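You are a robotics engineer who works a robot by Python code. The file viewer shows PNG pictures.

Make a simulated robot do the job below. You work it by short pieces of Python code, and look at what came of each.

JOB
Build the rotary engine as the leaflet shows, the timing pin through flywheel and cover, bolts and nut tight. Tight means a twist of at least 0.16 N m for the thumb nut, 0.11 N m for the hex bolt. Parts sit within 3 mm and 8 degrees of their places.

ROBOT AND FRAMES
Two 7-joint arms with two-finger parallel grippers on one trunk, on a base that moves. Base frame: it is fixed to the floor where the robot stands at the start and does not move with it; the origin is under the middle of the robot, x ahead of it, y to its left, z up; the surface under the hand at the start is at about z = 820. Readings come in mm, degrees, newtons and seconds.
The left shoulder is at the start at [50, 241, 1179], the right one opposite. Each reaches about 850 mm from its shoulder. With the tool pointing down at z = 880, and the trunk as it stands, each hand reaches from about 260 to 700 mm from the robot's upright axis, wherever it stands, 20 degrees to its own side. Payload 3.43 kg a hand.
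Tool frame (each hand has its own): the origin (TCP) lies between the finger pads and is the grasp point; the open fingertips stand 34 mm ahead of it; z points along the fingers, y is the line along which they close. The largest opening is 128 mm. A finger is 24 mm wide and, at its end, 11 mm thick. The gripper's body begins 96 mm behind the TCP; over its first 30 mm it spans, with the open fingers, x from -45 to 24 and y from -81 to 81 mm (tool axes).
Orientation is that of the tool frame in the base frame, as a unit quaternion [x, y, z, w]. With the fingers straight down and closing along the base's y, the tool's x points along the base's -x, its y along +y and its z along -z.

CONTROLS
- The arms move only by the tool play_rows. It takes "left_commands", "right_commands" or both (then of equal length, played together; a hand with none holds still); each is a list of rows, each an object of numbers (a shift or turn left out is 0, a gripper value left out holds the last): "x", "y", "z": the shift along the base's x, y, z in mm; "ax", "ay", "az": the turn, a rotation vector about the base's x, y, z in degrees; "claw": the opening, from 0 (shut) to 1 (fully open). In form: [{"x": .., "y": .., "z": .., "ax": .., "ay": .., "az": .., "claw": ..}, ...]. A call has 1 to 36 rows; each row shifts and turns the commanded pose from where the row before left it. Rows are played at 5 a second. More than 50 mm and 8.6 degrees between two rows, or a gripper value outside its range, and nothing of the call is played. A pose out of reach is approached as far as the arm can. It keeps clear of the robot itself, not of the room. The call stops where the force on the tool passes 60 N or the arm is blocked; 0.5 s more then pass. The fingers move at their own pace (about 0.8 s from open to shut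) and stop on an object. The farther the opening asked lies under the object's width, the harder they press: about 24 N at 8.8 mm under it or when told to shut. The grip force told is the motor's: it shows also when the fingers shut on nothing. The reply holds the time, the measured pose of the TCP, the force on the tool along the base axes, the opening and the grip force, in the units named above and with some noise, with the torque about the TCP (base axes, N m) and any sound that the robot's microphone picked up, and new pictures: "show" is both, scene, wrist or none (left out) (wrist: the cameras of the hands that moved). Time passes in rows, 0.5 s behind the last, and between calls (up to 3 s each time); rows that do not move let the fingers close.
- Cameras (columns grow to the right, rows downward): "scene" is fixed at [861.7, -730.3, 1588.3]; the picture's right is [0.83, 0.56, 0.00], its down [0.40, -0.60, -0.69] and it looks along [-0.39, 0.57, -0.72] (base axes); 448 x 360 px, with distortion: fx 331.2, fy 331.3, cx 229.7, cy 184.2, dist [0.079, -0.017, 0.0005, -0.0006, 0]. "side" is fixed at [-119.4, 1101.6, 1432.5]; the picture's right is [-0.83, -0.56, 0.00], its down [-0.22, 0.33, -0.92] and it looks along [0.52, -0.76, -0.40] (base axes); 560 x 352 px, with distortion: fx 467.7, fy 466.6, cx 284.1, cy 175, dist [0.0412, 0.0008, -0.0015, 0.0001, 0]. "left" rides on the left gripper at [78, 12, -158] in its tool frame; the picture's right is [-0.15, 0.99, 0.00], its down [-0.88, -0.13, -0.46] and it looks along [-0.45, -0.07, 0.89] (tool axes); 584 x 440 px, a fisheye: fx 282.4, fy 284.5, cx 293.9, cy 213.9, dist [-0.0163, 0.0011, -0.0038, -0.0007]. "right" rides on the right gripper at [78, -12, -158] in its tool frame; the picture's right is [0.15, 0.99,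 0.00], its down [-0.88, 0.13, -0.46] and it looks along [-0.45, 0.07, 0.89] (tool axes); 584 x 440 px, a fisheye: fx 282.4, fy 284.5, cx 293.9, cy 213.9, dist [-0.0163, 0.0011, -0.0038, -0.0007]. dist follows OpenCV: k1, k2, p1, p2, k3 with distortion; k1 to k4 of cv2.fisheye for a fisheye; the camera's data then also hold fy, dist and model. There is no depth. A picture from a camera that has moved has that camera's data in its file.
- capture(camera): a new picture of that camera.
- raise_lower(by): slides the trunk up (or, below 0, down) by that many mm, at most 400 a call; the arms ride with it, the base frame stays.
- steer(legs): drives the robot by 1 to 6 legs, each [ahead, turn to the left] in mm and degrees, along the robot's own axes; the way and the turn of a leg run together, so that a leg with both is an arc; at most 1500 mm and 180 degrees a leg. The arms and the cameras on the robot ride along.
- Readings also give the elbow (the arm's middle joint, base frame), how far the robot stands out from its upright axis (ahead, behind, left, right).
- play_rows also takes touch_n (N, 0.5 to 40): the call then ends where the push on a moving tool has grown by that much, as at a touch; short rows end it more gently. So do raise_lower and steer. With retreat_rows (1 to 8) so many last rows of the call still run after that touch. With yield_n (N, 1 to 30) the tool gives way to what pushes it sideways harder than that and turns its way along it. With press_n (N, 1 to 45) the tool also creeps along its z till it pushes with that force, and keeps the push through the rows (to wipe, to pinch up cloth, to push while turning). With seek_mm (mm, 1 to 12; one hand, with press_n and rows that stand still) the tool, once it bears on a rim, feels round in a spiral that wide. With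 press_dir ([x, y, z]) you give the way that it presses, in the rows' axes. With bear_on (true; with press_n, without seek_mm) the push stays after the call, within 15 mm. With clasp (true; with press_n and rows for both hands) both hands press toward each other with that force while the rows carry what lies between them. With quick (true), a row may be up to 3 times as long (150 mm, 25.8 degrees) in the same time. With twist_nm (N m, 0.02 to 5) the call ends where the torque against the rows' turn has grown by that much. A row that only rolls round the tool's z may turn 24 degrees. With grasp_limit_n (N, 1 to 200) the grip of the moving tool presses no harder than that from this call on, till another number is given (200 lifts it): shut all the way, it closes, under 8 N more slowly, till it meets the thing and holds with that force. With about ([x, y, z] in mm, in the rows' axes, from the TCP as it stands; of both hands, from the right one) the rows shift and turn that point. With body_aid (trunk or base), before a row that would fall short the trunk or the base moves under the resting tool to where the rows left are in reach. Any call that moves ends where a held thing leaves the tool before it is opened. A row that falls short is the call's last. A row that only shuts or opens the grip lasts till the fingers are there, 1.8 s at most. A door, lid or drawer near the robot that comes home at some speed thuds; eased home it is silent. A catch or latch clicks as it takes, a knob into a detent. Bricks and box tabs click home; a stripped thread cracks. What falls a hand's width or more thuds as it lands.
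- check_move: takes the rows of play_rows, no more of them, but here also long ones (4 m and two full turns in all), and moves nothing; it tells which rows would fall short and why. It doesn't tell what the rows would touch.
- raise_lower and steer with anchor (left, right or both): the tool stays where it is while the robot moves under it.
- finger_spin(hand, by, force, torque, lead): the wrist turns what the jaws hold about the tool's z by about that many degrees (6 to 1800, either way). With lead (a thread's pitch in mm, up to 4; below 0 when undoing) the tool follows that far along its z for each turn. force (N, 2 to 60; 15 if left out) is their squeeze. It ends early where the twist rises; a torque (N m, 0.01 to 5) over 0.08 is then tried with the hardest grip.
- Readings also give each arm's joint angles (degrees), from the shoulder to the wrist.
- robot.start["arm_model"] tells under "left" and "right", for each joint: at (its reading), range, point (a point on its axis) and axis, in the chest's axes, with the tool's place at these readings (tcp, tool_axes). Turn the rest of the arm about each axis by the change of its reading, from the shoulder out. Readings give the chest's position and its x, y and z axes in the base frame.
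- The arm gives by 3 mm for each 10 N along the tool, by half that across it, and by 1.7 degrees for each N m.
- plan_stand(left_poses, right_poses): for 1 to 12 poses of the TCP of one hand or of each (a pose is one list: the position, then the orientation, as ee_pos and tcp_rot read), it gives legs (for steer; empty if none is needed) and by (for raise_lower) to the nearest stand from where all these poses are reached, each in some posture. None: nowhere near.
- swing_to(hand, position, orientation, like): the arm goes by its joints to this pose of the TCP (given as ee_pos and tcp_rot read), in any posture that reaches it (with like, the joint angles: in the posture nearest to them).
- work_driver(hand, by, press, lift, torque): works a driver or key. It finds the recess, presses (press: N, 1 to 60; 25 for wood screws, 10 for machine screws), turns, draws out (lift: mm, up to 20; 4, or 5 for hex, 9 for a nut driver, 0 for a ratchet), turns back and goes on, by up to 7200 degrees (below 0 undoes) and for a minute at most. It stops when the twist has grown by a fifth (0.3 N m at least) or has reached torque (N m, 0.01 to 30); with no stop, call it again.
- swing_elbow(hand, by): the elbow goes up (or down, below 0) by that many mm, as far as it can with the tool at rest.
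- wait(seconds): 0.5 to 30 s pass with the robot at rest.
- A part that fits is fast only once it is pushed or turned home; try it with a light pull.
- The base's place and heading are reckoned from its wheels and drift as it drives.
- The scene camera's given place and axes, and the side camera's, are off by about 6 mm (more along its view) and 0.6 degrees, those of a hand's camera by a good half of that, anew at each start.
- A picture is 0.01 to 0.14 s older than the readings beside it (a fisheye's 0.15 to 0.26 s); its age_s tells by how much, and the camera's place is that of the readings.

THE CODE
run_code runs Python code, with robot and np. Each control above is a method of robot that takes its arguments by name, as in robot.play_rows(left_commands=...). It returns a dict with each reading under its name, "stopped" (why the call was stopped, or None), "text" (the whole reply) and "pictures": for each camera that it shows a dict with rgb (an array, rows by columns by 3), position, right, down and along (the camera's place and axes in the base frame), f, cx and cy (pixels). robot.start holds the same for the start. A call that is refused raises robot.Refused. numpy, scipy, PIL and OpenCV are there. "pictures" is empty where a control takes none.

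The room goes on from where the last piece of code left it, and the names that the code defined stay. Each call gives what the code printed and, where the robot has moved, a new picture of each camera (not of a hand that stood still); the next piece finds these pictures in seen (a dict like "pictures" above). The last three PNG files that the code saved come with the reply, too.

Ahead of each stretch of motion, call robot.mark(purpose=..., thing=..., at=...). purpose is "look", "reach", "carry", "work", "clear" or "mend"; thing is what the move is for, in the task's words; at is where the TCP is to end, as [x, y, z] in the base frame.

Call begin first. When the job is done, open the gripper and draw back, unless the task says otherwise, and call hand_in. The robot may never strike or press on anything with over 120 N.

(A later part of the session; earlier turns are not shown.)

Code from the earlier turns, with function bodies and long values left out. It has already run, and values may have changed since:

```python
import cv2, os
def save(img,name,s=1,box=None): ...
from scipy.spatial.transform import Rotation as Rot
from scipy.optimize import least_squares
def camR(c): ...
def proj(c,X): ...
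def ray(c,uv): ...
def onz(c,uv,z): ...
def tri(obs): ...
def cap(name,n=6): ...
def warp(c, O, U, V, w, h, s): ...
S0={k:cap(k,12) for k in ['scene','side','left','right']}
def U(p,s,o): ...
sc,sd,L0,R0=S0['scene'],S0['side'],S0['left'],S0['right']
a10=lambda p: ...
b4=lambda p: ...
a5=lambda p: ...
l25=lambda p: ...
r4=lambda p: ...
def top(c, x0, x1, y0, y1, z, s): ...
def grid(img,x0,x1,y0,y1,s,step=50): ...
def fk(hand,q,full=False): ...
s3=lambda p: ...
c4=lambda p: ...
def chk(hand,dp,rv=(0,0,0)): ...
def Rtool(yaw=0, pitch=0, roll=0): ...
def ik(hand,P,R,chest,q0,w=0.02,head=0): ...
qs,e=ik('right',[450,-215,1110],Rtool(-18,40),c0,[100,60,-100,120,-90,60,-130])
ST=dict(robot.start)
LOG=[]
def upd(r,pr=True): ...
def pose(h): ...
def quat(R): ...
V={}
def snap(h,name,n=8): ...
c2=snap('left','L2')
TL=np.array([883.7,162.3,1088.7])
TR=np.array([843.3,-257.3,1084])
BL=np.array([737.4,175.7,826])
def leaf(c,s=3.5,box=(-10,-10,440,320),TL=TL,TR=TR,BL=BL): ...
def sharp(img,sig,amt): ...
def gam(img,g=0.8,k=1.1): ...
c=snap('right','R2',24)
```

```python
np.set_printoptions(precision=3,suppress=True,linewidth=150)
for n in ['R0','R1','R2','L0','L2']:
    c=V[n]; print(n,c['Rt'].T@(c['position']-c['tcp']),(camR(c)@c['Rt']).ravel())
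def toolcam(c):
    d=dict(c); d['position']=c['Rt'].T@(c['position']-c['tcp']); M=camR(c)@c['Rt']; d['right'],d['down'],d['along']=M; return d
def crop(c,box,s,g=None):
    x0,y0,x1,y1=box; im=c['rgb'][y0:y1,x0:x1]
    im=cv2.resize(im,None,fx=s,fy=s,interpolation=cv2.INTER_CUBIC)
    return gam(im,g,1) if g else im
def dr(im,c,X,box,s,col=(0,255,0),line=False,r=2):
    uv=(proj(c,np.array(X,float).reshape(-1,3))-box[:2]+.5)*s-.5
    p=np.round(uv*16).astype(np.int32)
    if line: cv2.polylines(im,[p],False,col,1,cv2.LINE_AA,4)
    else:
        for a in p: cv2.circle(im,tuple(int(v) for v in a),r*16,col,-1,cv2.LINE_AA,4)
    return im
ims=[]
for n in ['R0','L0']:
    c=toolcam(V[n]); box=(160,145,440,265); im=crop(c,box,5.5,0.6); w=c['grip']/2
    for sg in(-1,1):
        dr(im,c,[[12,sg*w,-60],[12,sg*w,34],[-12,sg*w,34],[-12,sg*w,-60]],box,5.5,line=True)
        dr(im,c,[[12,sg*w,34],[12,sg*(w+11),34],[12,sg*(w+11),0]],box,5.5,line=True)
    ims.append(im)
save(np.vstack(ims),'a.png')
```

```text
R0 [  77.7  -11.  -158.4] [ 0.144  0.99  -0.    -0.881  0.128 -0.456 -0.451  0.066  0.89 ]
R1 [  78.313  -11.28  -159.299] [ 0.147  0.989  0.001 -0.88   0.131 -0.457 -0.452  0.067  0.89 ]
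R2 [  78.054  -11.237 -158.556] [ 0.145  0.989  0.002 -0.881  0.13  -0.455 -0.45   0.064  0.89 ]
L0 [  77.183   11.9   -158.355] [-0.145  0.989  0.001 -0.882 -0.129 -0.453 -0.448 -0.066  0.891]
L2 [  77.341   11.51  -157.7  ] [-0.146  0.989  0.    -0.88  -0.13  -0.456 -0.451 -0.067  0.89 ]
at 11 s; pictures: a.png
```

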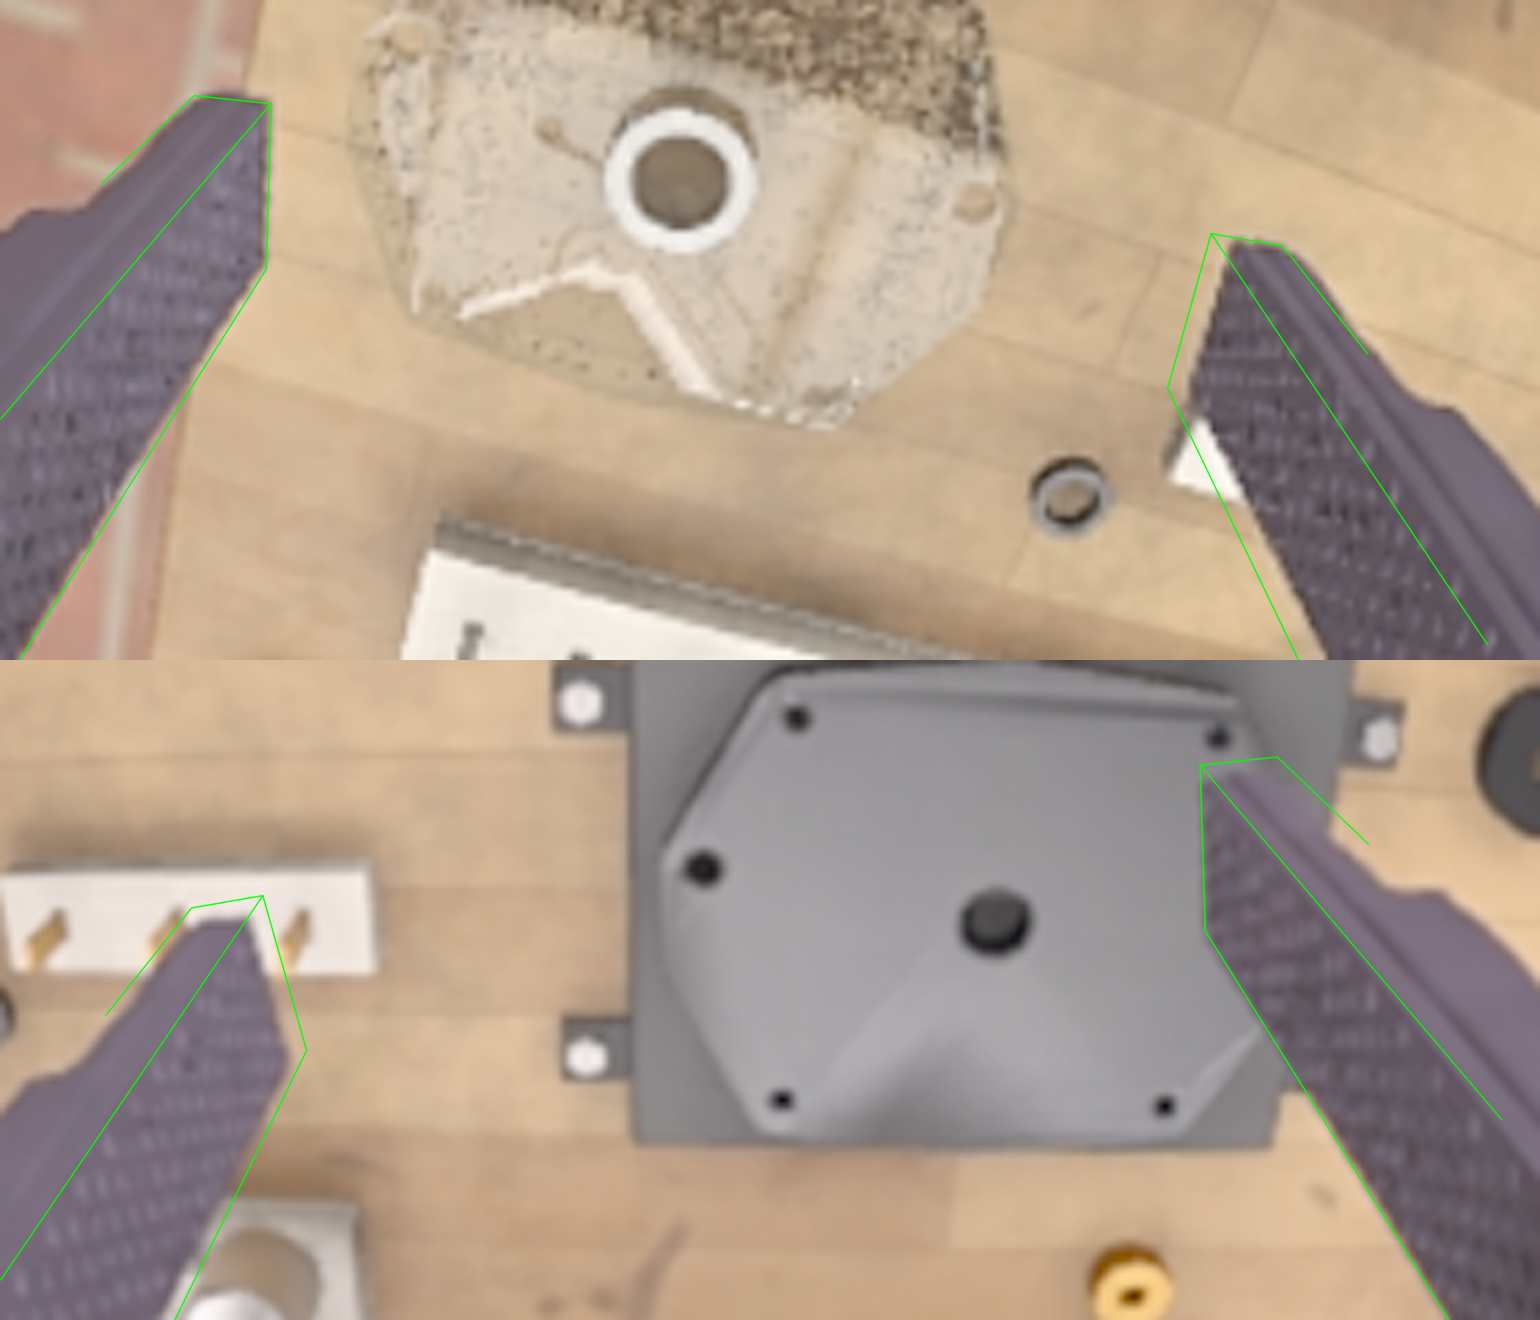

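```python
from scipy.spatial.transform import Slerp
from scipy.ndimage import gaussian_filter1d
def mkrows(p0,R0_,wps,n=None,claw=None,c0=None,vmax=42,wmax=7.5,rnd=25,cl_span=(0,1)):
    # wps: list of (pos,R or None); rounded polyline, eased ends
    Ps=[np.array(p0,float)]; Rs=[R0_]
    for p,R in wps: Ps.append(np.array(p,float)); Rs.append(Rs[-1] if R is None else R)
    seg=[max(np.linalg.norm(Ps[i+1]-Ps[i])/vmax,np.degrees(Rot.from_matrix(Rs[i+1]@Rs[i].T).magnitude())/wmax,1e-3) for i in range(len(wps))]
    s=np.r_[0,np.cumsum(seg)]; Ltot=s[-1]
    ss=np.linspace(0,Ltot,400); PP=np.stack([np.interp(ss,s,np.array(Ps)[:,k]) for k in range(3)],1)
    if len(wps)>1 and rnd>0:
        sg=max(rnd/vmax/Ltot*400/2,.5); m=int(4*sg)+1; m=min(m,398)
        E=np.vstack([2*PP[0]-PP[m:0:-1],PP,2*PP[-1]-PP[-2:-m-2:-1]]); PP=gaussian_filter1d(E,sg,axis=0,truncate=3.9)[m:m+400]
    if n is None: n=int(np.ceil(Ltot))+2
    a=min(2.0,n/2); t=np.linspace(0,n,n*20+1); v=np.minimum(1,np.minimum(t,n-t)/a); u=np.cumsum(v); u=(u-u[0])/(u[-1]-u[0]); u=u[::20]*Ltot
    P=np.stack([np.interp(u,ss,PP[:,k]) for k in range(3)],1); P[0]=Ps[0]; P[-1]=Ps[-1]
    RR=Slerp(s,Rot.from_matrix(np.array(Rs)))(np.clip(u,0,Ltot))
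    rows=[]
    for i in range(n):
        d=P[i+1]-P[i]; rv=np.degrees((RR[i+1]*RR[i].inv()).as_rotvec())
        row=dict(zip(['x','y','z','ax','ay','az'],[float(x) for x in np.r_[d,rv]]))
        if claw is not None:
            f=np.clip(((i+1)/n-cl_span[0])/(cl_span[1]-cl_span[0]),0,1)
            if f>0: row['claw']=float(np.clip(claw/128 if c0 is None else (c0+(claw-c0)*f)/128,0,1))
        rows.append(row)
    return rows
MOUNT={'right':(np.array([77.8,-11.5,-158.4]),None),'left':(np.array([77.8,11.5,-158.4]),None)}
def nomM(sg):
    r=np.array([0.1452*sg,0.9894,0.0]); al=np.array([-0.4505,0.0661*sg,0.8903]); al/=np.linalg.norm(al); r-=al*(r@al); r/=np.linalg.norm(r)
    return np.array([r,np.cross(al,r),al])
MOUNT={'right':(np.array([77.8,-11.5,-158.4]),nomM(1)),'left':(np.array([77.8,11.5,-158.4]),nomM(-1))}
def tool_of(c,h):
    t,M=MOUNT[h]; Uu,_,Vt=np.linalg.svd(camR(c).T@M); R=Uu@Vt
    return c['position']-R@t,R
def cpose(h):
    return tool_of(robot.capture(camera=h)['pictures'][h],h)
def ypr(R):
    e=Rot.from_matrix(R@np.diag([-1.,1,-1])).as_euler('ZYX',degrees=True); return np.array([e[0],-e[1],e[2]])
def brief(r,hs=('right','left')):
    s='t=%.1f stopped=%s'%(r['t'],r['stopped'])
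    for h in hs:
        p,R=cpose(h); s+='\n %s p=%s ypr=%s F=%s T=%s w=%.1f gf=%.1f q=%s'%(h,p.round(1),ypr(R).round(2),r[h+'_wrist_force'],r[h+'_wrist_torque'],r[h+'_grip_width'],r[h+'_grasp_force'],np.round(r[h+'_joint angles']).astype(int))
    extra=[l for l in r['text'].split('\n') if not l.startswith(('t:','left_','right_','trunk travel','robot x','stands out','chest','stops so far'))]
    print(s+('\n '+' | '.join(extra) if extra else ''))
def play(right=None,left=None,check=False,**kw):
    n=max(len(right or []),len(left or [])); a={}
    for h,rows in(('right',right),('left',left)):
        if rows: a[h+'_commands']=rows+[{'x':0.}]*(n-len(rows))
    if check:
        t=robot.check_move(**a)['text']
        if 'every row is in reach' not in t: print('CHECK:',t); return None
    r=upd(robot.play_rows(**a,**kw),False); brief(r,[h for h in('right','left') if h+'_commands' in a]); return r
def path(h,wps,**kw):
    p,R=cpose(h); return mkrows(p,R,wps,c0=ST[h+'_grip_width'],**kw)
def snap(h,name,n=8):
    c=cap(h,n); c.pop('r',None)
    if h in('left','right'):
        c['hand']=h; c['tcp'],c['Rt']=tool_of(c,h); c['grip']=ST[h+'_grip_width']; c['q']=ST[h+'_joint angles']
    V[name]=c; return c
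for n,c in V.items(): c['tcp'],c['Rt']=tool_of(c,c['hand'])
print(cpose('right')[0],ypr(cpose('right')[1]),cpose('left')[0],ypr(cpose('left')[1]))
rr=path('right',[([634,-128,1030],Rtool(-9))],n=14,claw=56)
ll=path('left',[([650,385,1030],Rtool(80))],n=14,claw=70)
robot.mark(purpose='reach',thing='eccentric shaft (left hand goes above the housing)',at=[634,-128,1030])
r=play(right=rr,left=ll,check=True)
c=snap('right','R3'); c2=snap('left','L3'); save(c['rgb'],'a.png',2.5); save(c2['rgb'],'b.png',2.5)
```

```text
[ 642.014 -107.319 1109.435] [-6.852 39.936  0.294] [ 580.617  144.205 1090.181] [11.202  0.056 -0.022]
t=14.1 stopped=None
 right p=[ 633.1 -128.3 1031.6] ypr=[-8.74  0.24  0.18] F=[-0.5, 0.6, 0.4] T=[-0.02, 0.0, 0.03] w=55.6 gf=0.1 q=[ 106   51  -95  107  -78   94 -104]
 left p=[ 649.9  385.3 1030.5] ypr=[79.79  0.06 -0.14] F=[-0.3, -0.2, -0.3] T=[0.0, -0.01, -0.02] w=70.1 gf=0.1 q=[ 106   39 -100   74  -78   93  -77]
 left joints allow a turn about the tool's z of: [90.0, -250.0] | right joints allow a turn about the tool's z of: [280.0, -70.0]
at 14 s; pictures: scene, right, left, side, a.png, b.png
```

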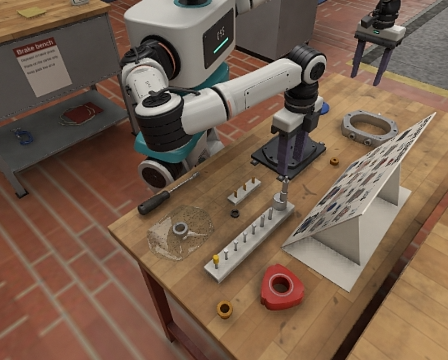

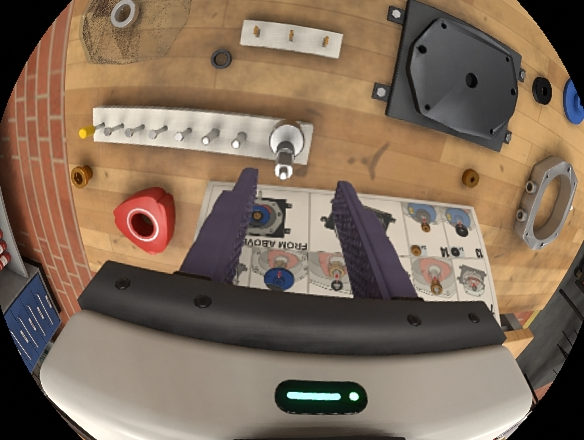

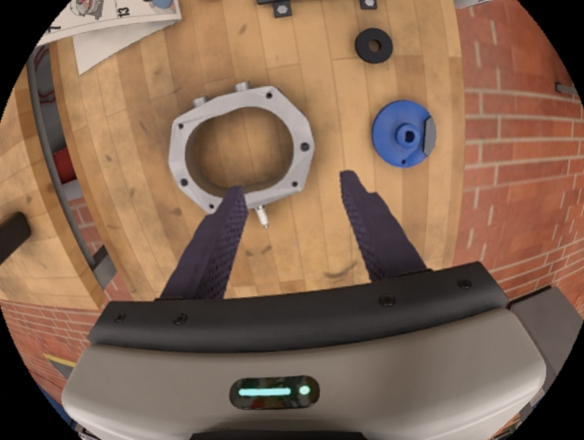

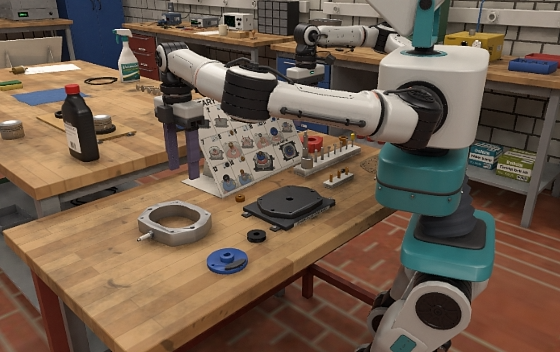

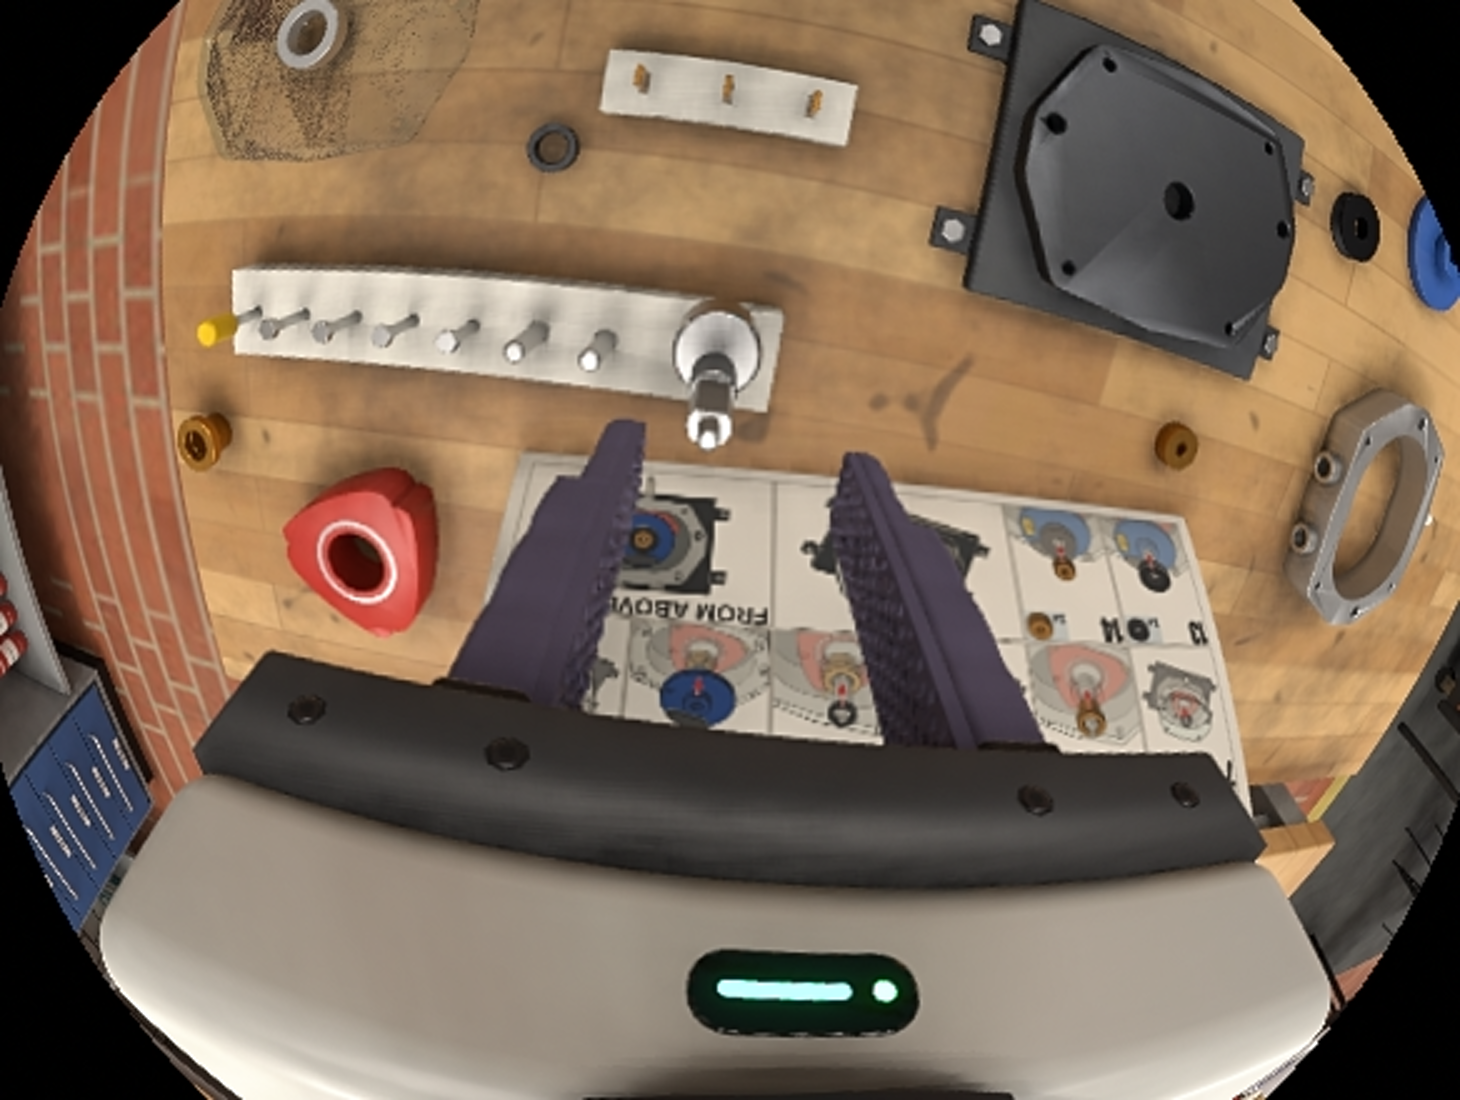

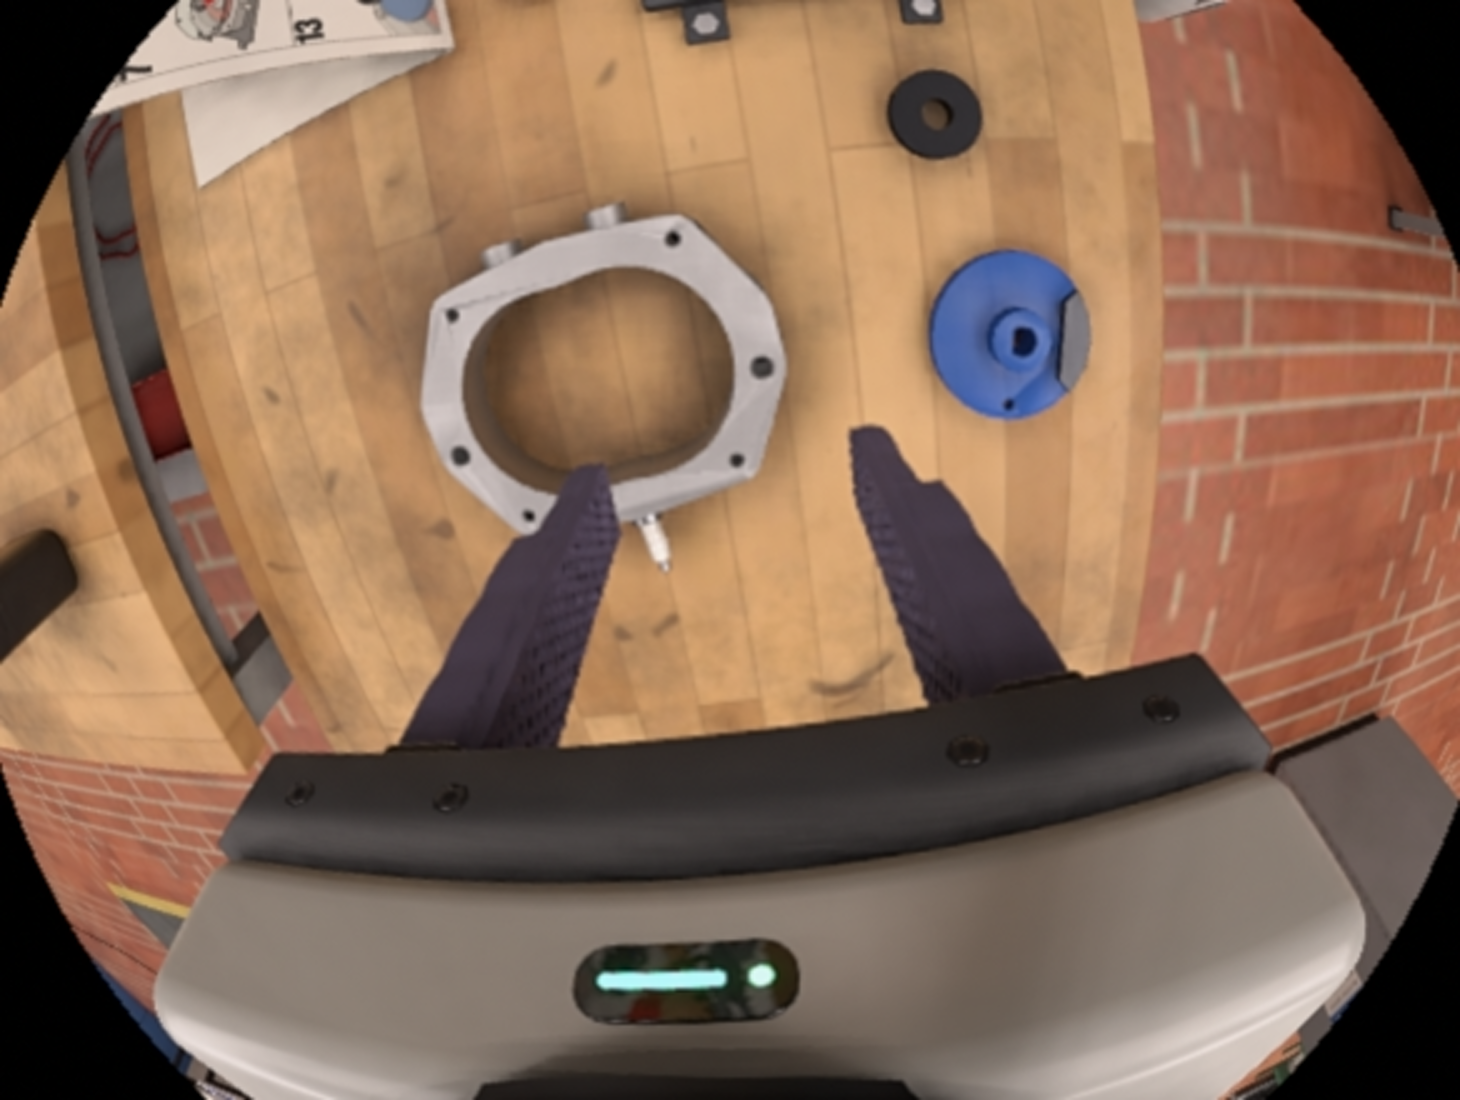

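```python
from scipy.sparse import lil_matrix
V['scene']=S0['scene']; V['side']=S0['side']
for n in ['R0','R1','L0']: V[n]['pre']=True
CAL={'right':np.zeros(6),'left':np.zeros(6),'scene':np.zeros(6),'side':np.zeros(6),'pre':np.zeros(3),'zt':820.}
DV={}
def corr(c,name=None,cal=None,dv=None):
    cal=cal or CAL; d=dict(c); M=camR(c); p=np.array(c['position'],float)
    if 'hand' in c:
        x=cal[c['hand']]; R=c['Rt']
        p=p+R@x[:3]; M=M@Rot.from_rotvec(R@np.radians(x[3:])).as_matrix().T
        if dv is not None:
            p=p+dv[:3]; M=M@Rot.from_rotvec(np.radians(dv[3:])).as_matrix().T
        if c.get('pre'):
            b=cal['pre']; Hh=Rot.from_euler('z',b[2],degrees=True).as_matrix(); p=Hh@p+[b[0],b[1],0]; M=M@Hh.T
    else:
        x=cal['scene' if c['cx']<250 else 'side']; p=p+x[:3]; M=M@Rot.from_rotvec(np.radians(x[3:])).as_matrix().T
    d['position']=p; d['right'],d['down'],d['along']=M; return d
def C(n): return corr(V[n],dv=DV.get(n))
def blob(c,uv,r=5,dark=True):
    g=c['f32'].mean(2) if 'f32' in c else c['rgb'].astype(float).mean(2)
    u,v=uv
    for it in range(4):
        x0,y0=int(round(u)),int(round(v)); R=int(r+2)
        yy,xx=np.mgrid[max(y0-R,0):min(y0+R+1,g.shape[0]),max(x0-R,0):min(x0+R+1,g.shape[1])]; w=g[yy,xx]*(1 if dark else -1)
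        d=np.hypot(xx-u,yy-v); bg=np.median(w[(d>r-.5)&(d<r+1.2)]); lo=w[d<r].min()
        m=np.clip((bg-w)/(bg-lo+1e-6)-.25,0,.5)*(d<r); u=(m*xx).sum()/m.sum(); v=(m*yy).sum()/m.sum()
    return np.array([u,v])
def gmask(c):
    m=np.ones(c['rgb'].shape[:2],np.uint8)
    if 'hand' in c:
        yy,xx=np.mgrid[:440,:584]; m[np.hypot(xx-c['cx'],yy-c['cy'])>275]=0
        t=toolcam(c); w=c['grip']/2
        for sg in(-1,1):
            pts=np.array([[x,sg*y,z] for x in(-17,17) for y in(w-4,w+26) for z in(40,-95)],float)
            cv2.fillConvexPoly(m,cv2.convexHull(proj(t,pts).astype(np.int32)),0)
        m[258:]=0
    return m
def planetracks(names,O,Ux,Vy,w,h,wood,step=24,half=16,srch=8,thr=.8,blur=1.3):
    I={};Mk={}
    for n in names:
        c=C(n); d=dict(c); d['rgb']=c['f32']; im=warp(d,O,Ux,Vy,w,h,1); g=np.log(np.maximum(im.mean(2),1)+5)
        d['rgb']=gmask(V[n]).astype(np.float32); m=warp(d,O,Ux,Vy,w,h,1)>.99
        if wood:
            r_,g_,b_=im[...,0]+1,im[...,1]+1,im[...,2]+1
            m&=(r_/g_>1.15)&(r_/g_<1.55)&(g_/b_>1.25)&(g_/b_<1.95)&(r_>85)
        I[n]=(cv2.GaussianBlur(g,(0,0),blur)-cv2.GaussianBlur(g,(0,0),5)).astype(np.float32); Mk[n]=cv2.erode(m.astype(np.uint8),np.ones((2*half+7,2*half+7),np.uint8))
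    out=[]; O=np.array(O,float);Ux=np.array(Ux,float);Vy=np.array(Vy,float); CC={n:C(n) for n in names}
    for j in range(half+srch,int(h)-half-srch-1,step):
        for i in range(half+srch,int(w)-half-srch-1,step):
            X=O+Ux*i+Vy*j; ok=[n for n in names if Mk[n][j,i]]
            if len(ok)<2: continue
            ok.sort(key=lambda n:np.linalg.norm(CC[n]['position']-X)/CC[n]['f']); ref=ok[0]
            T=I[ref][j-half:j+half+1,i-half:i+half+1]; ob=[(ref,proj(CC[ref],X))]
            gx,gy=np.gradient(T); ev=np.linalg.eigvalsh([[np.sum(gx*gx),np.sum(gx*gy)],[np.sum(gx*gy),np.sum(gy*gy)]])
            if ev[0]/ev[1]<.15: continue
            for n in ok[1:]:
                S=I[n][j-half-srch:j+half+srch+1,i-half-srch:i+half+srch+1]; r=cv2.matchTemplate(S,T,cv2.TM_CCOEFF_NORMED)
                b,a=np.unravel_index(r.argmax(),r.shape)
                if r.max()<thr or min(a,b)<1 or max(a,b)>2*srch-1: continue
                q=r[b-1:b+2,a-1:a+2]; gq=np.array([q[1,2]-q[1,0],q[2,1]-q[0,1]])/2; hxy=(q[2,2]-q[2,0]-q[0,2]+q[0,0])/4
                Hs=np.array([[q[1,2]-2*q[1,1]+q[1,0],hxy],[hxy,q[2,1]-2*q[1,1]+q[0,1]]]); dd=-np.linalg.solve(Hs,gq)
                if np.abs(dd).max()>1: continue
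                ob.append((n,proj(CC[n],X+Ux*(a+dd[0]-srch)+Vy*(b+dd[1]-srch))))
            if len(ob)>1: out.append({'X':X,'obs':ob,'table':wood})
    return out
def BA(tracks,names,fixed=(),extra=None,nx=0,x0=None,verbose=True,svw=(.35,.05)):
    hv=[n for n in names if 'hand' in V[n]]; nt=len(tracks)
    per={n:([k for k,t in enumerate(tracks) for m,u in t['obs'] if m==n],np.array([u for t in tracks for m,u in t['obs'] if m==n]).reshape(-1,2)) for n in names}
    tb=np.array([t.get('table',False) for t in tracks]); ng=28+6*len(hv)+nx
    g=np.r_[CAL['right'],CAL['left'],CAL['scene'],CAL['side'],CAL['pre'],CAL['zt'],np.concatenate([DV.get(n,np.zeros(6)) for n in hv]),x0 if nx else []]
    X=np.array([t['X'] for t in tracks],float)
    sg=np.r_[[3,3,3,.4,.4,.4]*2,[10,10,10,.7,.7,.7]*2,8,8,.6,1e3,([svw[0]]*3+[svw[1]]*3)*len(hv)]; mu=np.zeros(len(sg)); mu[27]=820
    def unpack(g): return {'right':g[:6],'left':g[6:12],'scene':g[12:18],'side':g[18:24],'pre':g[24:27],'zt':g[27]},{n:g[28+6*i:34+6*i] for i,n in enumerate(hv)}
    idx=np.concatenate([np.repeat(per[n][0],2) for n in names]+[np.where(tb)[0]]).astype(int); nobs=len(idx)-tb.sum()
    def res(g,X):
        cal,dv=unpack(g)
        r=[((proj(corr(V[n],cal=cal,dv=dv.get(n)),X[per[n][0]])-per[n][1])/.3).ravel() for n in names if len(per[n][0])]
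        r.append((X[tb,2]-cal['zt'])/.15); r.append((g[:len(sg)]-mu)/sg)
        if extra: r.append(extra(cal,g[len(sg):]))
        return np.concatenate(r)
    for it in range(12):
        r=res(g,X); Jg=np.stack([(res(g+np.eye(ng)[k]*1e-3,X)-r)/1e-3 for k in range(ng)],1)
        Jx=np.stack([((res(g,X+np.eye(3)[k]*1e-3)-r)/1e-3)[:len(idx)] for k in range(3)],1)
        w=np.ones(len(r)); sc_=max(2,30/2**it); w[:nobs]=1/(1+(r[:nobs]/sc_)**2)
        A=Jg.T@(w[:,None]*Jg); b=Jg.T@(w*r); D=np.zeros((nt,3,3))+np.eye(3)*1e-6; Bm=np.zeros((nt,3,ng)); bx=np.zeros((nt,3)); m=len(idx)
        np.add.at(D,idx,w[:m,None,None]*Jx[:,:,None]*Jx[:,None,:]); np.add.at(Bm,idx,w[:m,None,None]*Jx[:,:,None]*Jg[:m,None,:]); np.add.at(bx,idx,(w[:m]*r[:m])[:,None]*Jx)
        Di=np.linalg.inv(D); DB=Di@Bm; S=A-np.einsum('tki,tkj->ij',Bm,DB); dg=-np.linalg.solve(S,b-np.einsum('tki,tk->i',DB,bx))
        X=X-np.einsum('tij,tj->ti',Di,bx)-DB@dg; g=g+dg
    cal,dv=unpack(g); CAL.update(cal); DV.update(dv); sd_=np.sqrt(np.diag(np.linalg.inv(S)))
    for t,x in zip(tracks,X): t['X']=x
    if verbose:
        for i,k in enumerate(['right','left','scene','side']): print(k,CAL[k].round(2),'+-',sd_[6*i:6*i+6].round(2))
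        print('pre',CAL['pre'].round(2),'zt',round(CAL['zt'],2),'+-',sd_[27].round(2))
        for n in names:
            if len(per[n][0]): print(n,len(per[n][0]),'med err',np.median(np.linalg.norm(proj(C(n),X[per[n][0]])-per[n][1],axis=1)).round(2),DV.get(n,np.zeros(0)).round(2))
    return g[len(sg):]
# base holes by hand (2.5x pictures)
HB={'c':{'L0':(852,481),'L2':(668,259),'R1':(1316,195),'R3':(1179,200)},
 'dR':{'L0':(719,457),'L2':(532,212),'R1':(1227,140),'R3':(1056,123)},
 'dL':{'L2':(817,265),'R1':(1402,219),'R3':(1282,229)},
 'bNR':{'L0':(762,389),'L2':(586,145),'R1':(1286,99),'R3':(1110,65)},
 'bNL':{'L0':(953,398),'L2':(793,183),'R3':(1268,148)},
 'bFR':{'L0':(755,563),'L2':(552,338),'R1':(1211,234),'R3':(1069,268)},
 'bFL':{'L0':(929,565),'L2':(747,376),'R3':(1231,328)}}
man={}
for k,d in HB.items():
    ob=[(n,blob(V[n],l25(p),9.5 if k=='c' else 5.5 if k[0]=='d' else 4)) for n,p in d.items()]
    if k=='c': ob+= [('scene',blob(V['scene'],b4((718,309)),4.5)),('side',blob(V['side'],a5((598,645)),5)),('R0',blob(V['R0'],r4((1258,921)),6))]
    man[k]={'X':tri([(C(n),u) for n,u in ob])[0],'obs':ob}
names=list(V.keys())
_=BA(list(man.values()),names)
for k,t in man.items(): print(k,t['X'].round(1))
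```

```text
right [-1.34 -0.54  2.8  -0.   -0.56 -0.33] +- [2.17 2.34 1.84 0.26 0.25 0.18]
left [-0.47  2.47  0.05 -0.09  0.29 -0.12] +- [2.05 2.63 1.93 0.31 0.26 0.22]
scene [-1.   -2.18 -2.03 -0.28  0.01  0.13] +- [8.36 9.19 8.98 0.44 0.58 0.54]
side [-0.5  -0.59  0.45 -0.07 -0.   -0.08] +- [8.91 9.39 8.87 0.48 0.58 0.46]
pre [-0.33  0.33  0.05] zt 820.0 +- 1000.0
L0 6 med err 0.1 [ 0.02 -0.01 -0.06 -0.    0.    0.  ]
R0 1 med err 0.2 [-0.06  0.07  0.05  0.02  0.    0.02]
R1 5 med err 0.09 [ 0.04 -0.06  0.01 -0.   -0.01 -0.01]
L2 7 med err 0.1 [-0.02  0.04  0.06  0.    0.    0.  ]
R3 7 med err 0.09 [ 0.02 -0.04 -0.06 -0.01 -0.   -0.  ]
scene 1 med err 0.01 []
side 1 med err 0.0 []
c [535.1 107.3 847.7]
dR [507.6  28.3 847.6]
dL [534.2 190.7 848.2]
bNR [469.1  59.2 847.7]
bNL [487.6 174.1 847.6]
bFR [581.7  40.4 848.3]
bFL [600.9 155.2 847.7]
at 14 s; pictures: none, as the robot has not moved
```

```python
lu=(TR-TL)/np.linalg.norm(TR-TL); lv=(BL-TL); lv=lv-lu*(lv@lu); lv/=np.linalg.norm(lv); LO=TL.copy()
for rep in range(2):
    tt=planetracks(names,[900,620,CAL['zt']],[0,-1,0],[-1,0,0],1120,620,True,step=16,srch=8 if rep==0 else 4,thr=.75)
    tl=planetracks([n for n in names if n not in('scene','R0','L0')],LO,lu,lv,420,305,False,step=18,half=13,srch=9 if rep==0 else 4,thr=.8,blur=1.6)
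    print(len(tt),len(tl))
    _=BA(list(man.values())+tt+tl,names)
    XL=np.array([t['X'] for t in tl]); keep=np.ones(len(XL),bool)
    for i in range(4):
        m=XL[keep].mean(0); nrm=np.linalg.svd(XL[keep]-m)[2][2]; d=(XL-m)@nrm; keep=np.abs(d)<2.5*np.std(d[keep])
    print('leaf rms',np.std(d[keep])); LO=LO-nrm*((LO-m)@nrm); lu=lu-nrm*(lu@nrm); lu/=np.linalg.norm(lu); lv=lv-nrm*(lv@nrm); lv-=lu*(lv@lu); lv/=np.linalg.norm(lv)
for k,t in man.items(): print(k,t['X'].round(1))
print(nrm)
```

```text
485 226
right [-1.63 -2.15  2.08 -0.19 -0.33 -0.35] +- [0.51 0.94 0.62 0.04 0.04 0.06]
left [ 0.34  1.52 -1.48 -0.17  0.45 -0.09] +- [0.48 0.52 0.68 0.04 0.05 0.07]
scene [ 1.29  1.36 -9.48 -0.23  0.6   0.04] +- [1.24 2.11 1.12 0.02 0.04 0.06]
side [-3.47 -1.6  -0.99 -0.17 -0.06  0.01] +- [1.6  1.91 0.97 0.02 0.02 0.06]
pre [ 0.21 -0.83  0.16] zt 820.03 +- 0.99
L0 245 med err 0.08 [-0.15 -0.    0.01  0.01 -0.05  0.  ]
R0 131 med err 0.07 [-0.18  0.18  0.24 -0.01  0.    0.08]
R1 267 med err 0.07 [ 0.33 -0.18 -0.28  0.01 -0.05 -0.08]
R2 314 med err 0.05 [-0.44  0.    0.55  0.05 -0.02  0.04]
L2 308 med err 0.07 [ 0.22  0.25  0.05  0.   -0.01  0.02]
R3 188 med err 0.08 [ 0.07 -0.1  -0.51 -0.01  0.05  0.  ]
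L3 130 med err 0.09 [ 0.15 -0.14 -0.03 -0.06 -0.   -0.02]
scene 327 med err 0.08 []
side 496 med err 0.07 []
leaf rms 0.25155980051913207
523 228
right [-1.73 -2.03  1.96 -0.19 -0.32 -0.37] +- [0.5  0.93 0.61 0.03 0.04 0.06]
left [ 0.42  1.55 -1.52 -0.17  0.45 -0.1 ] +- [0.48 0.52 0.67 0.04 0.04 0.07]
scene [ 1.18  1.88 -9.49 -0.23  0.59  0.05] +- [1.21 2.1  1.11 0.02 0.04 0.06]
side [-3.26 -2.11 -0.87 -0.17 -0.05  0.01] +- [1.6  1.9  0.96 0.02 0.02 0.06]
pre [ 0.38 -0.82  0.16] zt 820.28 +- 0.98
L0 262 med err 0.08 [-0.14 -0.03  0.02  0.02 -0.04 -0.  ]
R0 133 med err 0.07 [-0.19  0.21  0.27 -0.01  0.01  0.08]
R1 267 med err 0.07 [ 0.34 -0.18 -0.23  0.01 -0.05 -0.08]
R2 323 med err 0.05 [-0.44 -0.01  0.47  0.05 -0.03  0.04]
L2 307 med err 0.07 [ 0.19  0.27  0.04 -0.   -0.02  0.02]
R3 208 med err 0.08 [ 0.09 -0.12 -0.52 -0.01  0.06  0.  ]
L3 133 med err 0.08 [ 0.15 -0.14 -0.04 -0.06  0.   -0.02]
scene 342 med err 0.07 []
side 516 med err 0.08 []
leaf rms 0.26226462560136005
c [533.5 106.8 849.3]
dR [506.2  27.7 849.2]
dL [532.6 190.2 850. ]
bNR [467.6  58.7 849.4]
bNL [486.  173.5 849.7]
bFR [580.2  39.9 849.7]
bFL [599.3 154.7 849.3]
[ 0.862 -0.081 -0.5  ]
at 14 s; pictures: none, as the robot has not moved
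```

```python
def TC(n):
    c=corr(V[n]); return toolcam(c)
ims=[]
for n in ['R0','R3','L0','L3']:
    c=TC(n); box=(160,150,440,230); im=crop(c,box,5,0.6); w=c['grip']/2
    for sg in(-1,1):
        dr(im,c,[[12,sg*w,-60],[12,sg*w,34],[-12,sg*w,34],[-12,sg*w,-60]],box,5,line=True)
        dr(im,c,[[12,sg*w,34],[12,sg*(w+11),34],[12,sg*(w+11),0]],box,5,line=True)
    ims.append(im)
save(np.vstack(ims),'a.png')
def vcam(c,X,size,px=500,up=(0,0,1)):
    # virtual pinhole looking at X, 'size' mm across at X
    X=np.array(X,float); a=X-c['position']; d=np.linalg.norm(a); a/=d; r=np.cross(a,up); r/=np.linalg.norm(r); dn=np.cross(a,r)
    v={'position':c['position'],'right':r,'down':dn,'along':a,'f':px*d/size,'fy':px*d/size,'cx':(px-1)/2,'cy':(px-1)/2,'dist':np.zeros(5),'model':'radial'}
    ii,jj=np.meshgrid(np.arange(px),np.arange(px)); Xs=X+((ii-v['cx'])[...,None]*r+(jj-v['cy'])[...,None]*dn)*size/px
    uv=proj(c,Xs).astype(np.float32); v['rgb']=cv2.remap(c['rgb'],uv[...,0],uv[...,1],cv2.INTER_CUBIC); return v
def tile(ims,nc=3):
    ims=list(ims); 
    while len(ims)%nc: ims.append(np.zeros_like(ims[0]))
    return np.vstack([np.hstack(ims[i:i+nc]) for i in range(0,len(ims),nc)])
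vs={n:vcam(C(n),[630,-128,900],150) for n in ['R1','R2','R3','L2','scene','side']}
save(tile([v['rgb'] for v in vs.values()]),'b.png')
```

```text
at 14 s; pictures: a.png, b.png
```

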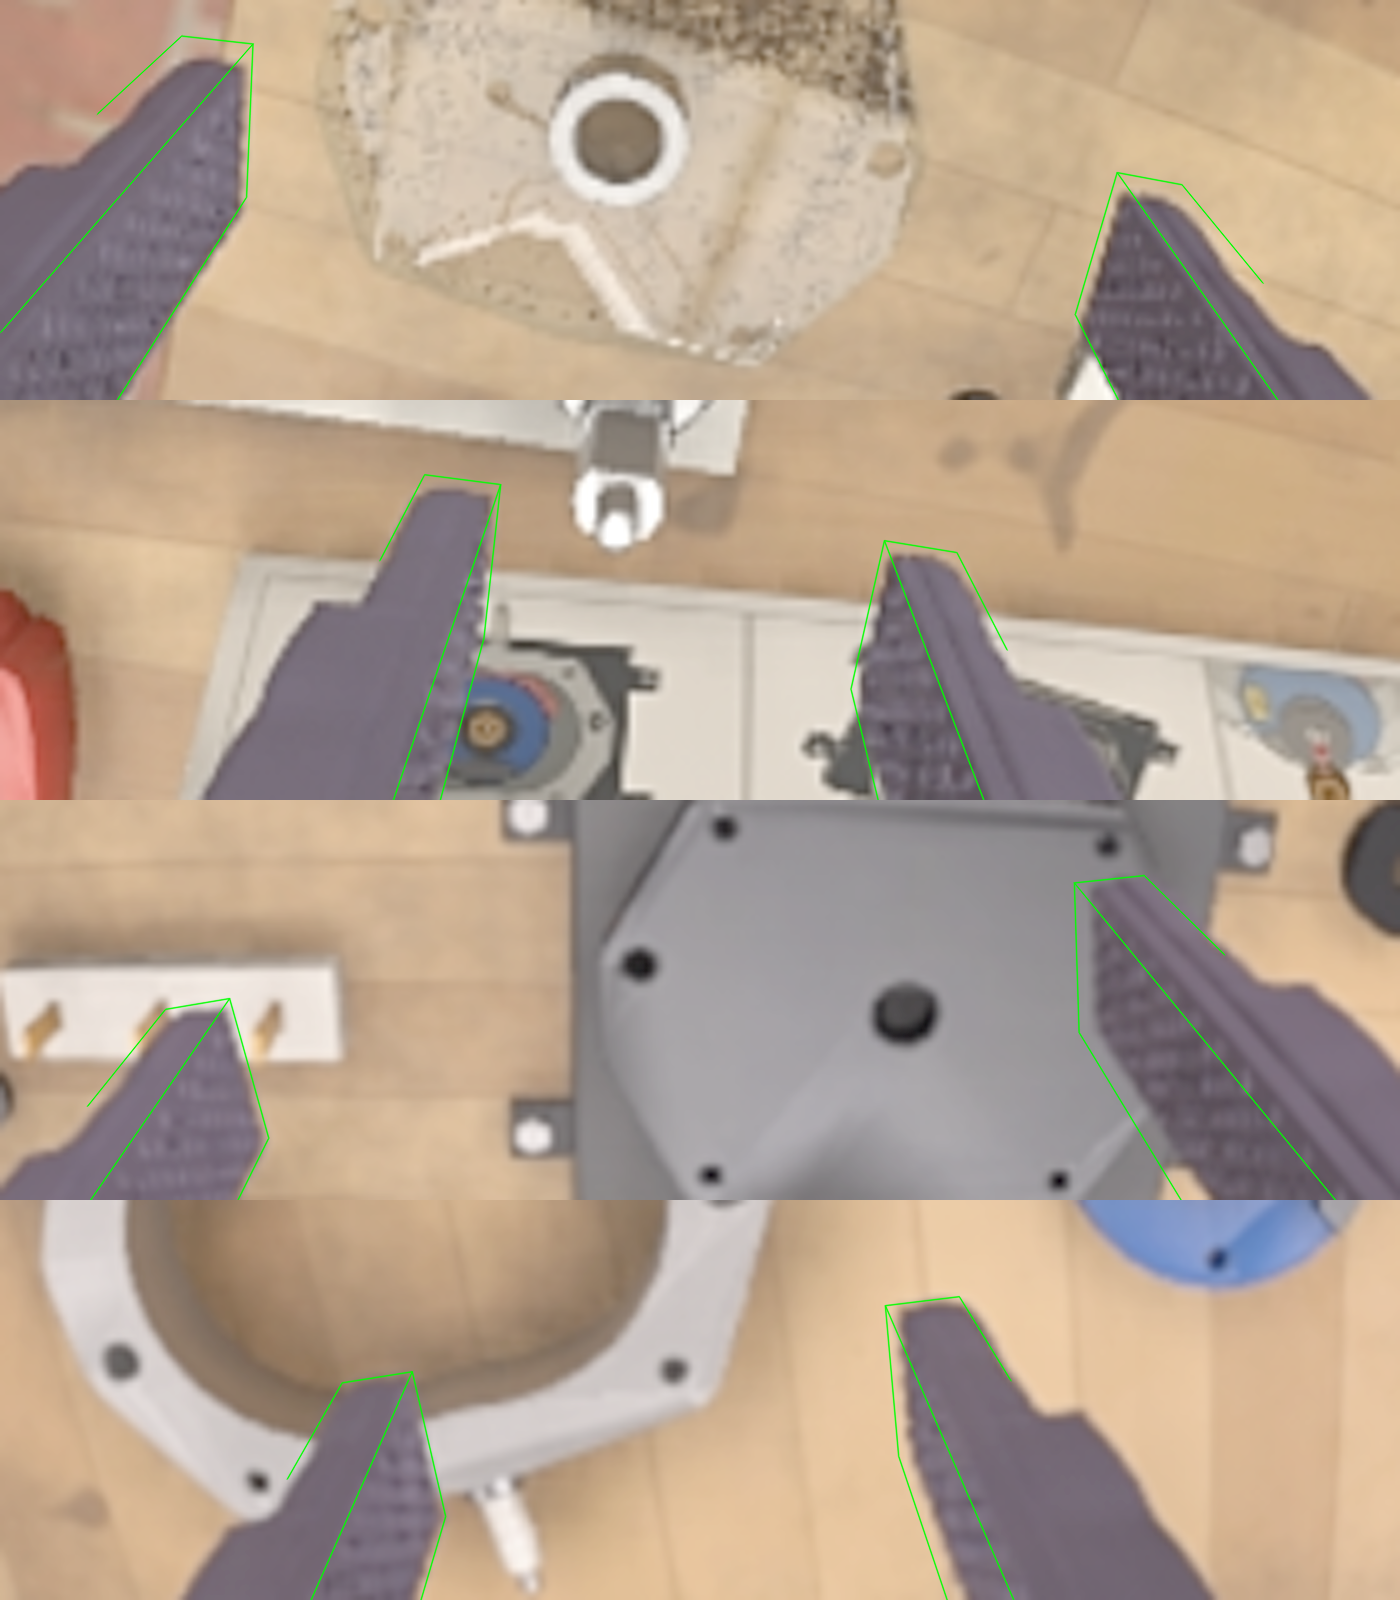

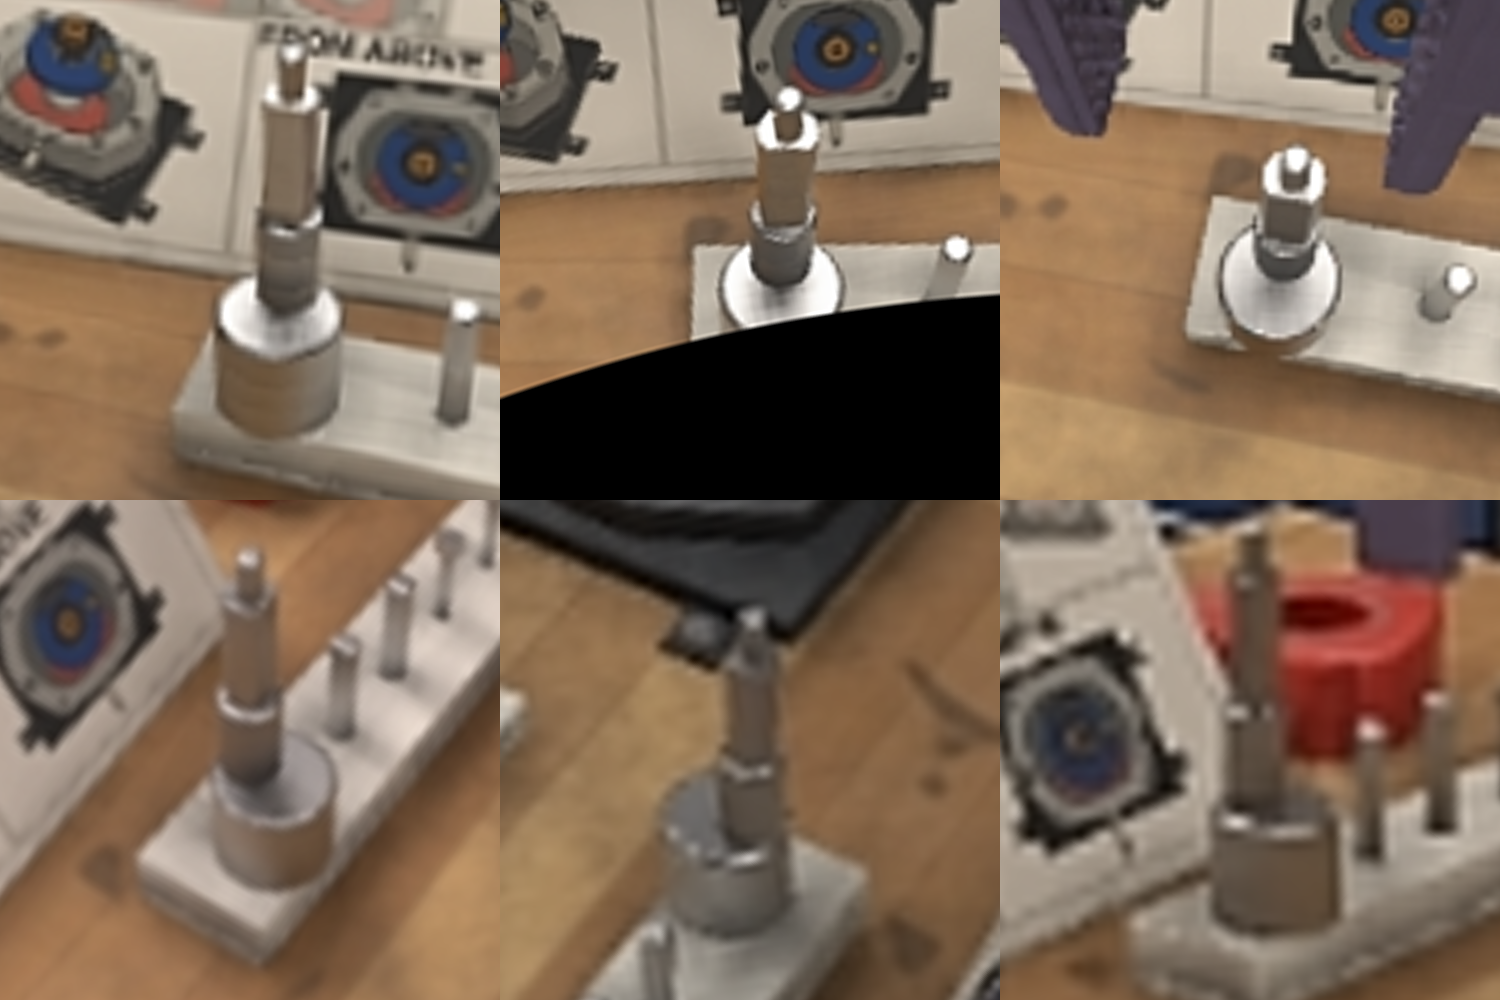

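```python
def circ(cx,cy,z,r,n=48):
    a=np.linspace(0,2*np.pi,n+1); return np.stack([cx+r*np.cos(a),cy+r*np.sin(a),np.full(n+1,z)],1)
def ov(v,curves,col=(0,255,0),im=None):
    im=v['rgb'].copy() if im is None else im
    for X in curves: dr(im,v,X,(0,0),1,col,line=True)
    return im
print(tri([(vs['R1'],(292,52)),(vs['R2'],(289,99)),(vs['R3'],(296,158)),(vs['L2'],(250,55))]))
print(tri([(vs['R1'],(291,99)),(vs['R2'],(287,130)),(vs['R3'],(294,178)),(vs['L2'],(249,96))]))
print(tri([(vs['R1'],(290,218)),(vs['R2'],(283,213)),(vs['R3'],(287,231)),(vs['L2'],(249,198))]))
print(tri([(vs['R1'],(279,316)),(vs['R2'],(282,288)),(vs['R3'],(279,283)),(vs['L2'],(273,285))]))
from scipy.ndimage import map_coordinates
def edgepts(c,X,N,rng=2.5,sig=.5,pol=0,chan=None):
    # X: 3D points on a model edge, N: 3D outward normals; looks for the strongest edge within rng px
    img=c['f32']; u=proj(c,X); d=proj(c,X+N*.1)-u
    t=np.gradient(u,axis=0); n=np.stack([t[:,1],-t[:,0]],1); n/=np.linalg.norm(n,axis=1)[:,None]+1e-9; n*=np.sign((n*d).sum(1))[:,None]
    s=np.arange(-rng-1.5,rng+1.51,.1); P=u[:,None,:]+s[None,:,None]*n[:,None,:]
    chs=[img[...,k] for k in range(3)] if chan is None else [chan(img)]
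    G=np.stack([gaussian_filter1d(map_coordinates(ch,[P[...,1],P[...,0]],order=3,mode='nearest'),sig*10,axis=1,order=1)*10 for ch in chs],-1)
    g=np.linalg.norm(G,axis=-1) if pol==0 else pol*G.mean(-1)
    g[:,np.abs(s)>rng]=0; k=g.argmax(1); ok=np.abs(s[k])<rng-.15
    return u+s[k][:,None]*n,g.max(1)*ok,n
def fitcirc(cams,x0,free=(0,1,2,3),rng=2.5,pol=0,arc=None,chan=None,minG=3,it=4,pr=True):
    x=np.array(x0,float); free=list(free)
    for i in range(it):
        ob=[]
        for c in cams:
            X=circ(*x,n=72); N=X-[x[0],x[1],x[2]]; N/=np.linalg.norm(N,axis=1)[:,None]
            u,g,n=edgepts(c,X,N,max(rng*.75**i,1.2),pol=pol,chan=chan); ok=g>max(minG,.25*np.percentile(g,70))
            if arc is not None:
                w=c['position']-x[:3]; w[2]=0; w/=np.linalg.norm(w); cs=N@w; ok&=(cs>=arc[0])&(cs<=arc[1])
            ob.append((c,u[ok],n[ok],np.where(ok)[0]))
        def f(p):
            y=x.copy(); y[free]=p; X=circ(*y,n=72)
            return np.concatenate([((proj(c,X[k])-u)*n).sum(1) for c,u,n,k in ob])
        s=least_squares(f,x[free],loss='cauchy',f_scale=.25); x[free]=s.x
    if pr: print('circle',x.round(2),'n',len(s.fun),'med',np.median(np.abs(s.fun)).round(2))
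    return x
```

```text
(array([ 634.989, -138.856,  967.104]), [[-0.4, 0.0], [0.4, -1.4], [0.3, 0.7], [0.1, 0.7]])
(array([ 635.505, -138.951,  951.705]), [[0.2, -0.7], [0.4, 1.3], [-0.1, -0.3], [-0.4, 0.0]])
(array([ 634.668, -138.991,  909.683]), [[-1.6, 0.0], [0.6, 1.7], [0.7, -4.1], [2.2, 0.3]])
(array([ 626.174, -137.448,  876.628]), [[-1.0, 2.9], [-1.2, 2.1], [-0.6, -2.7], [0.4, -3.9]])
at 14 s; pictures: none, as the robot has not moved
```

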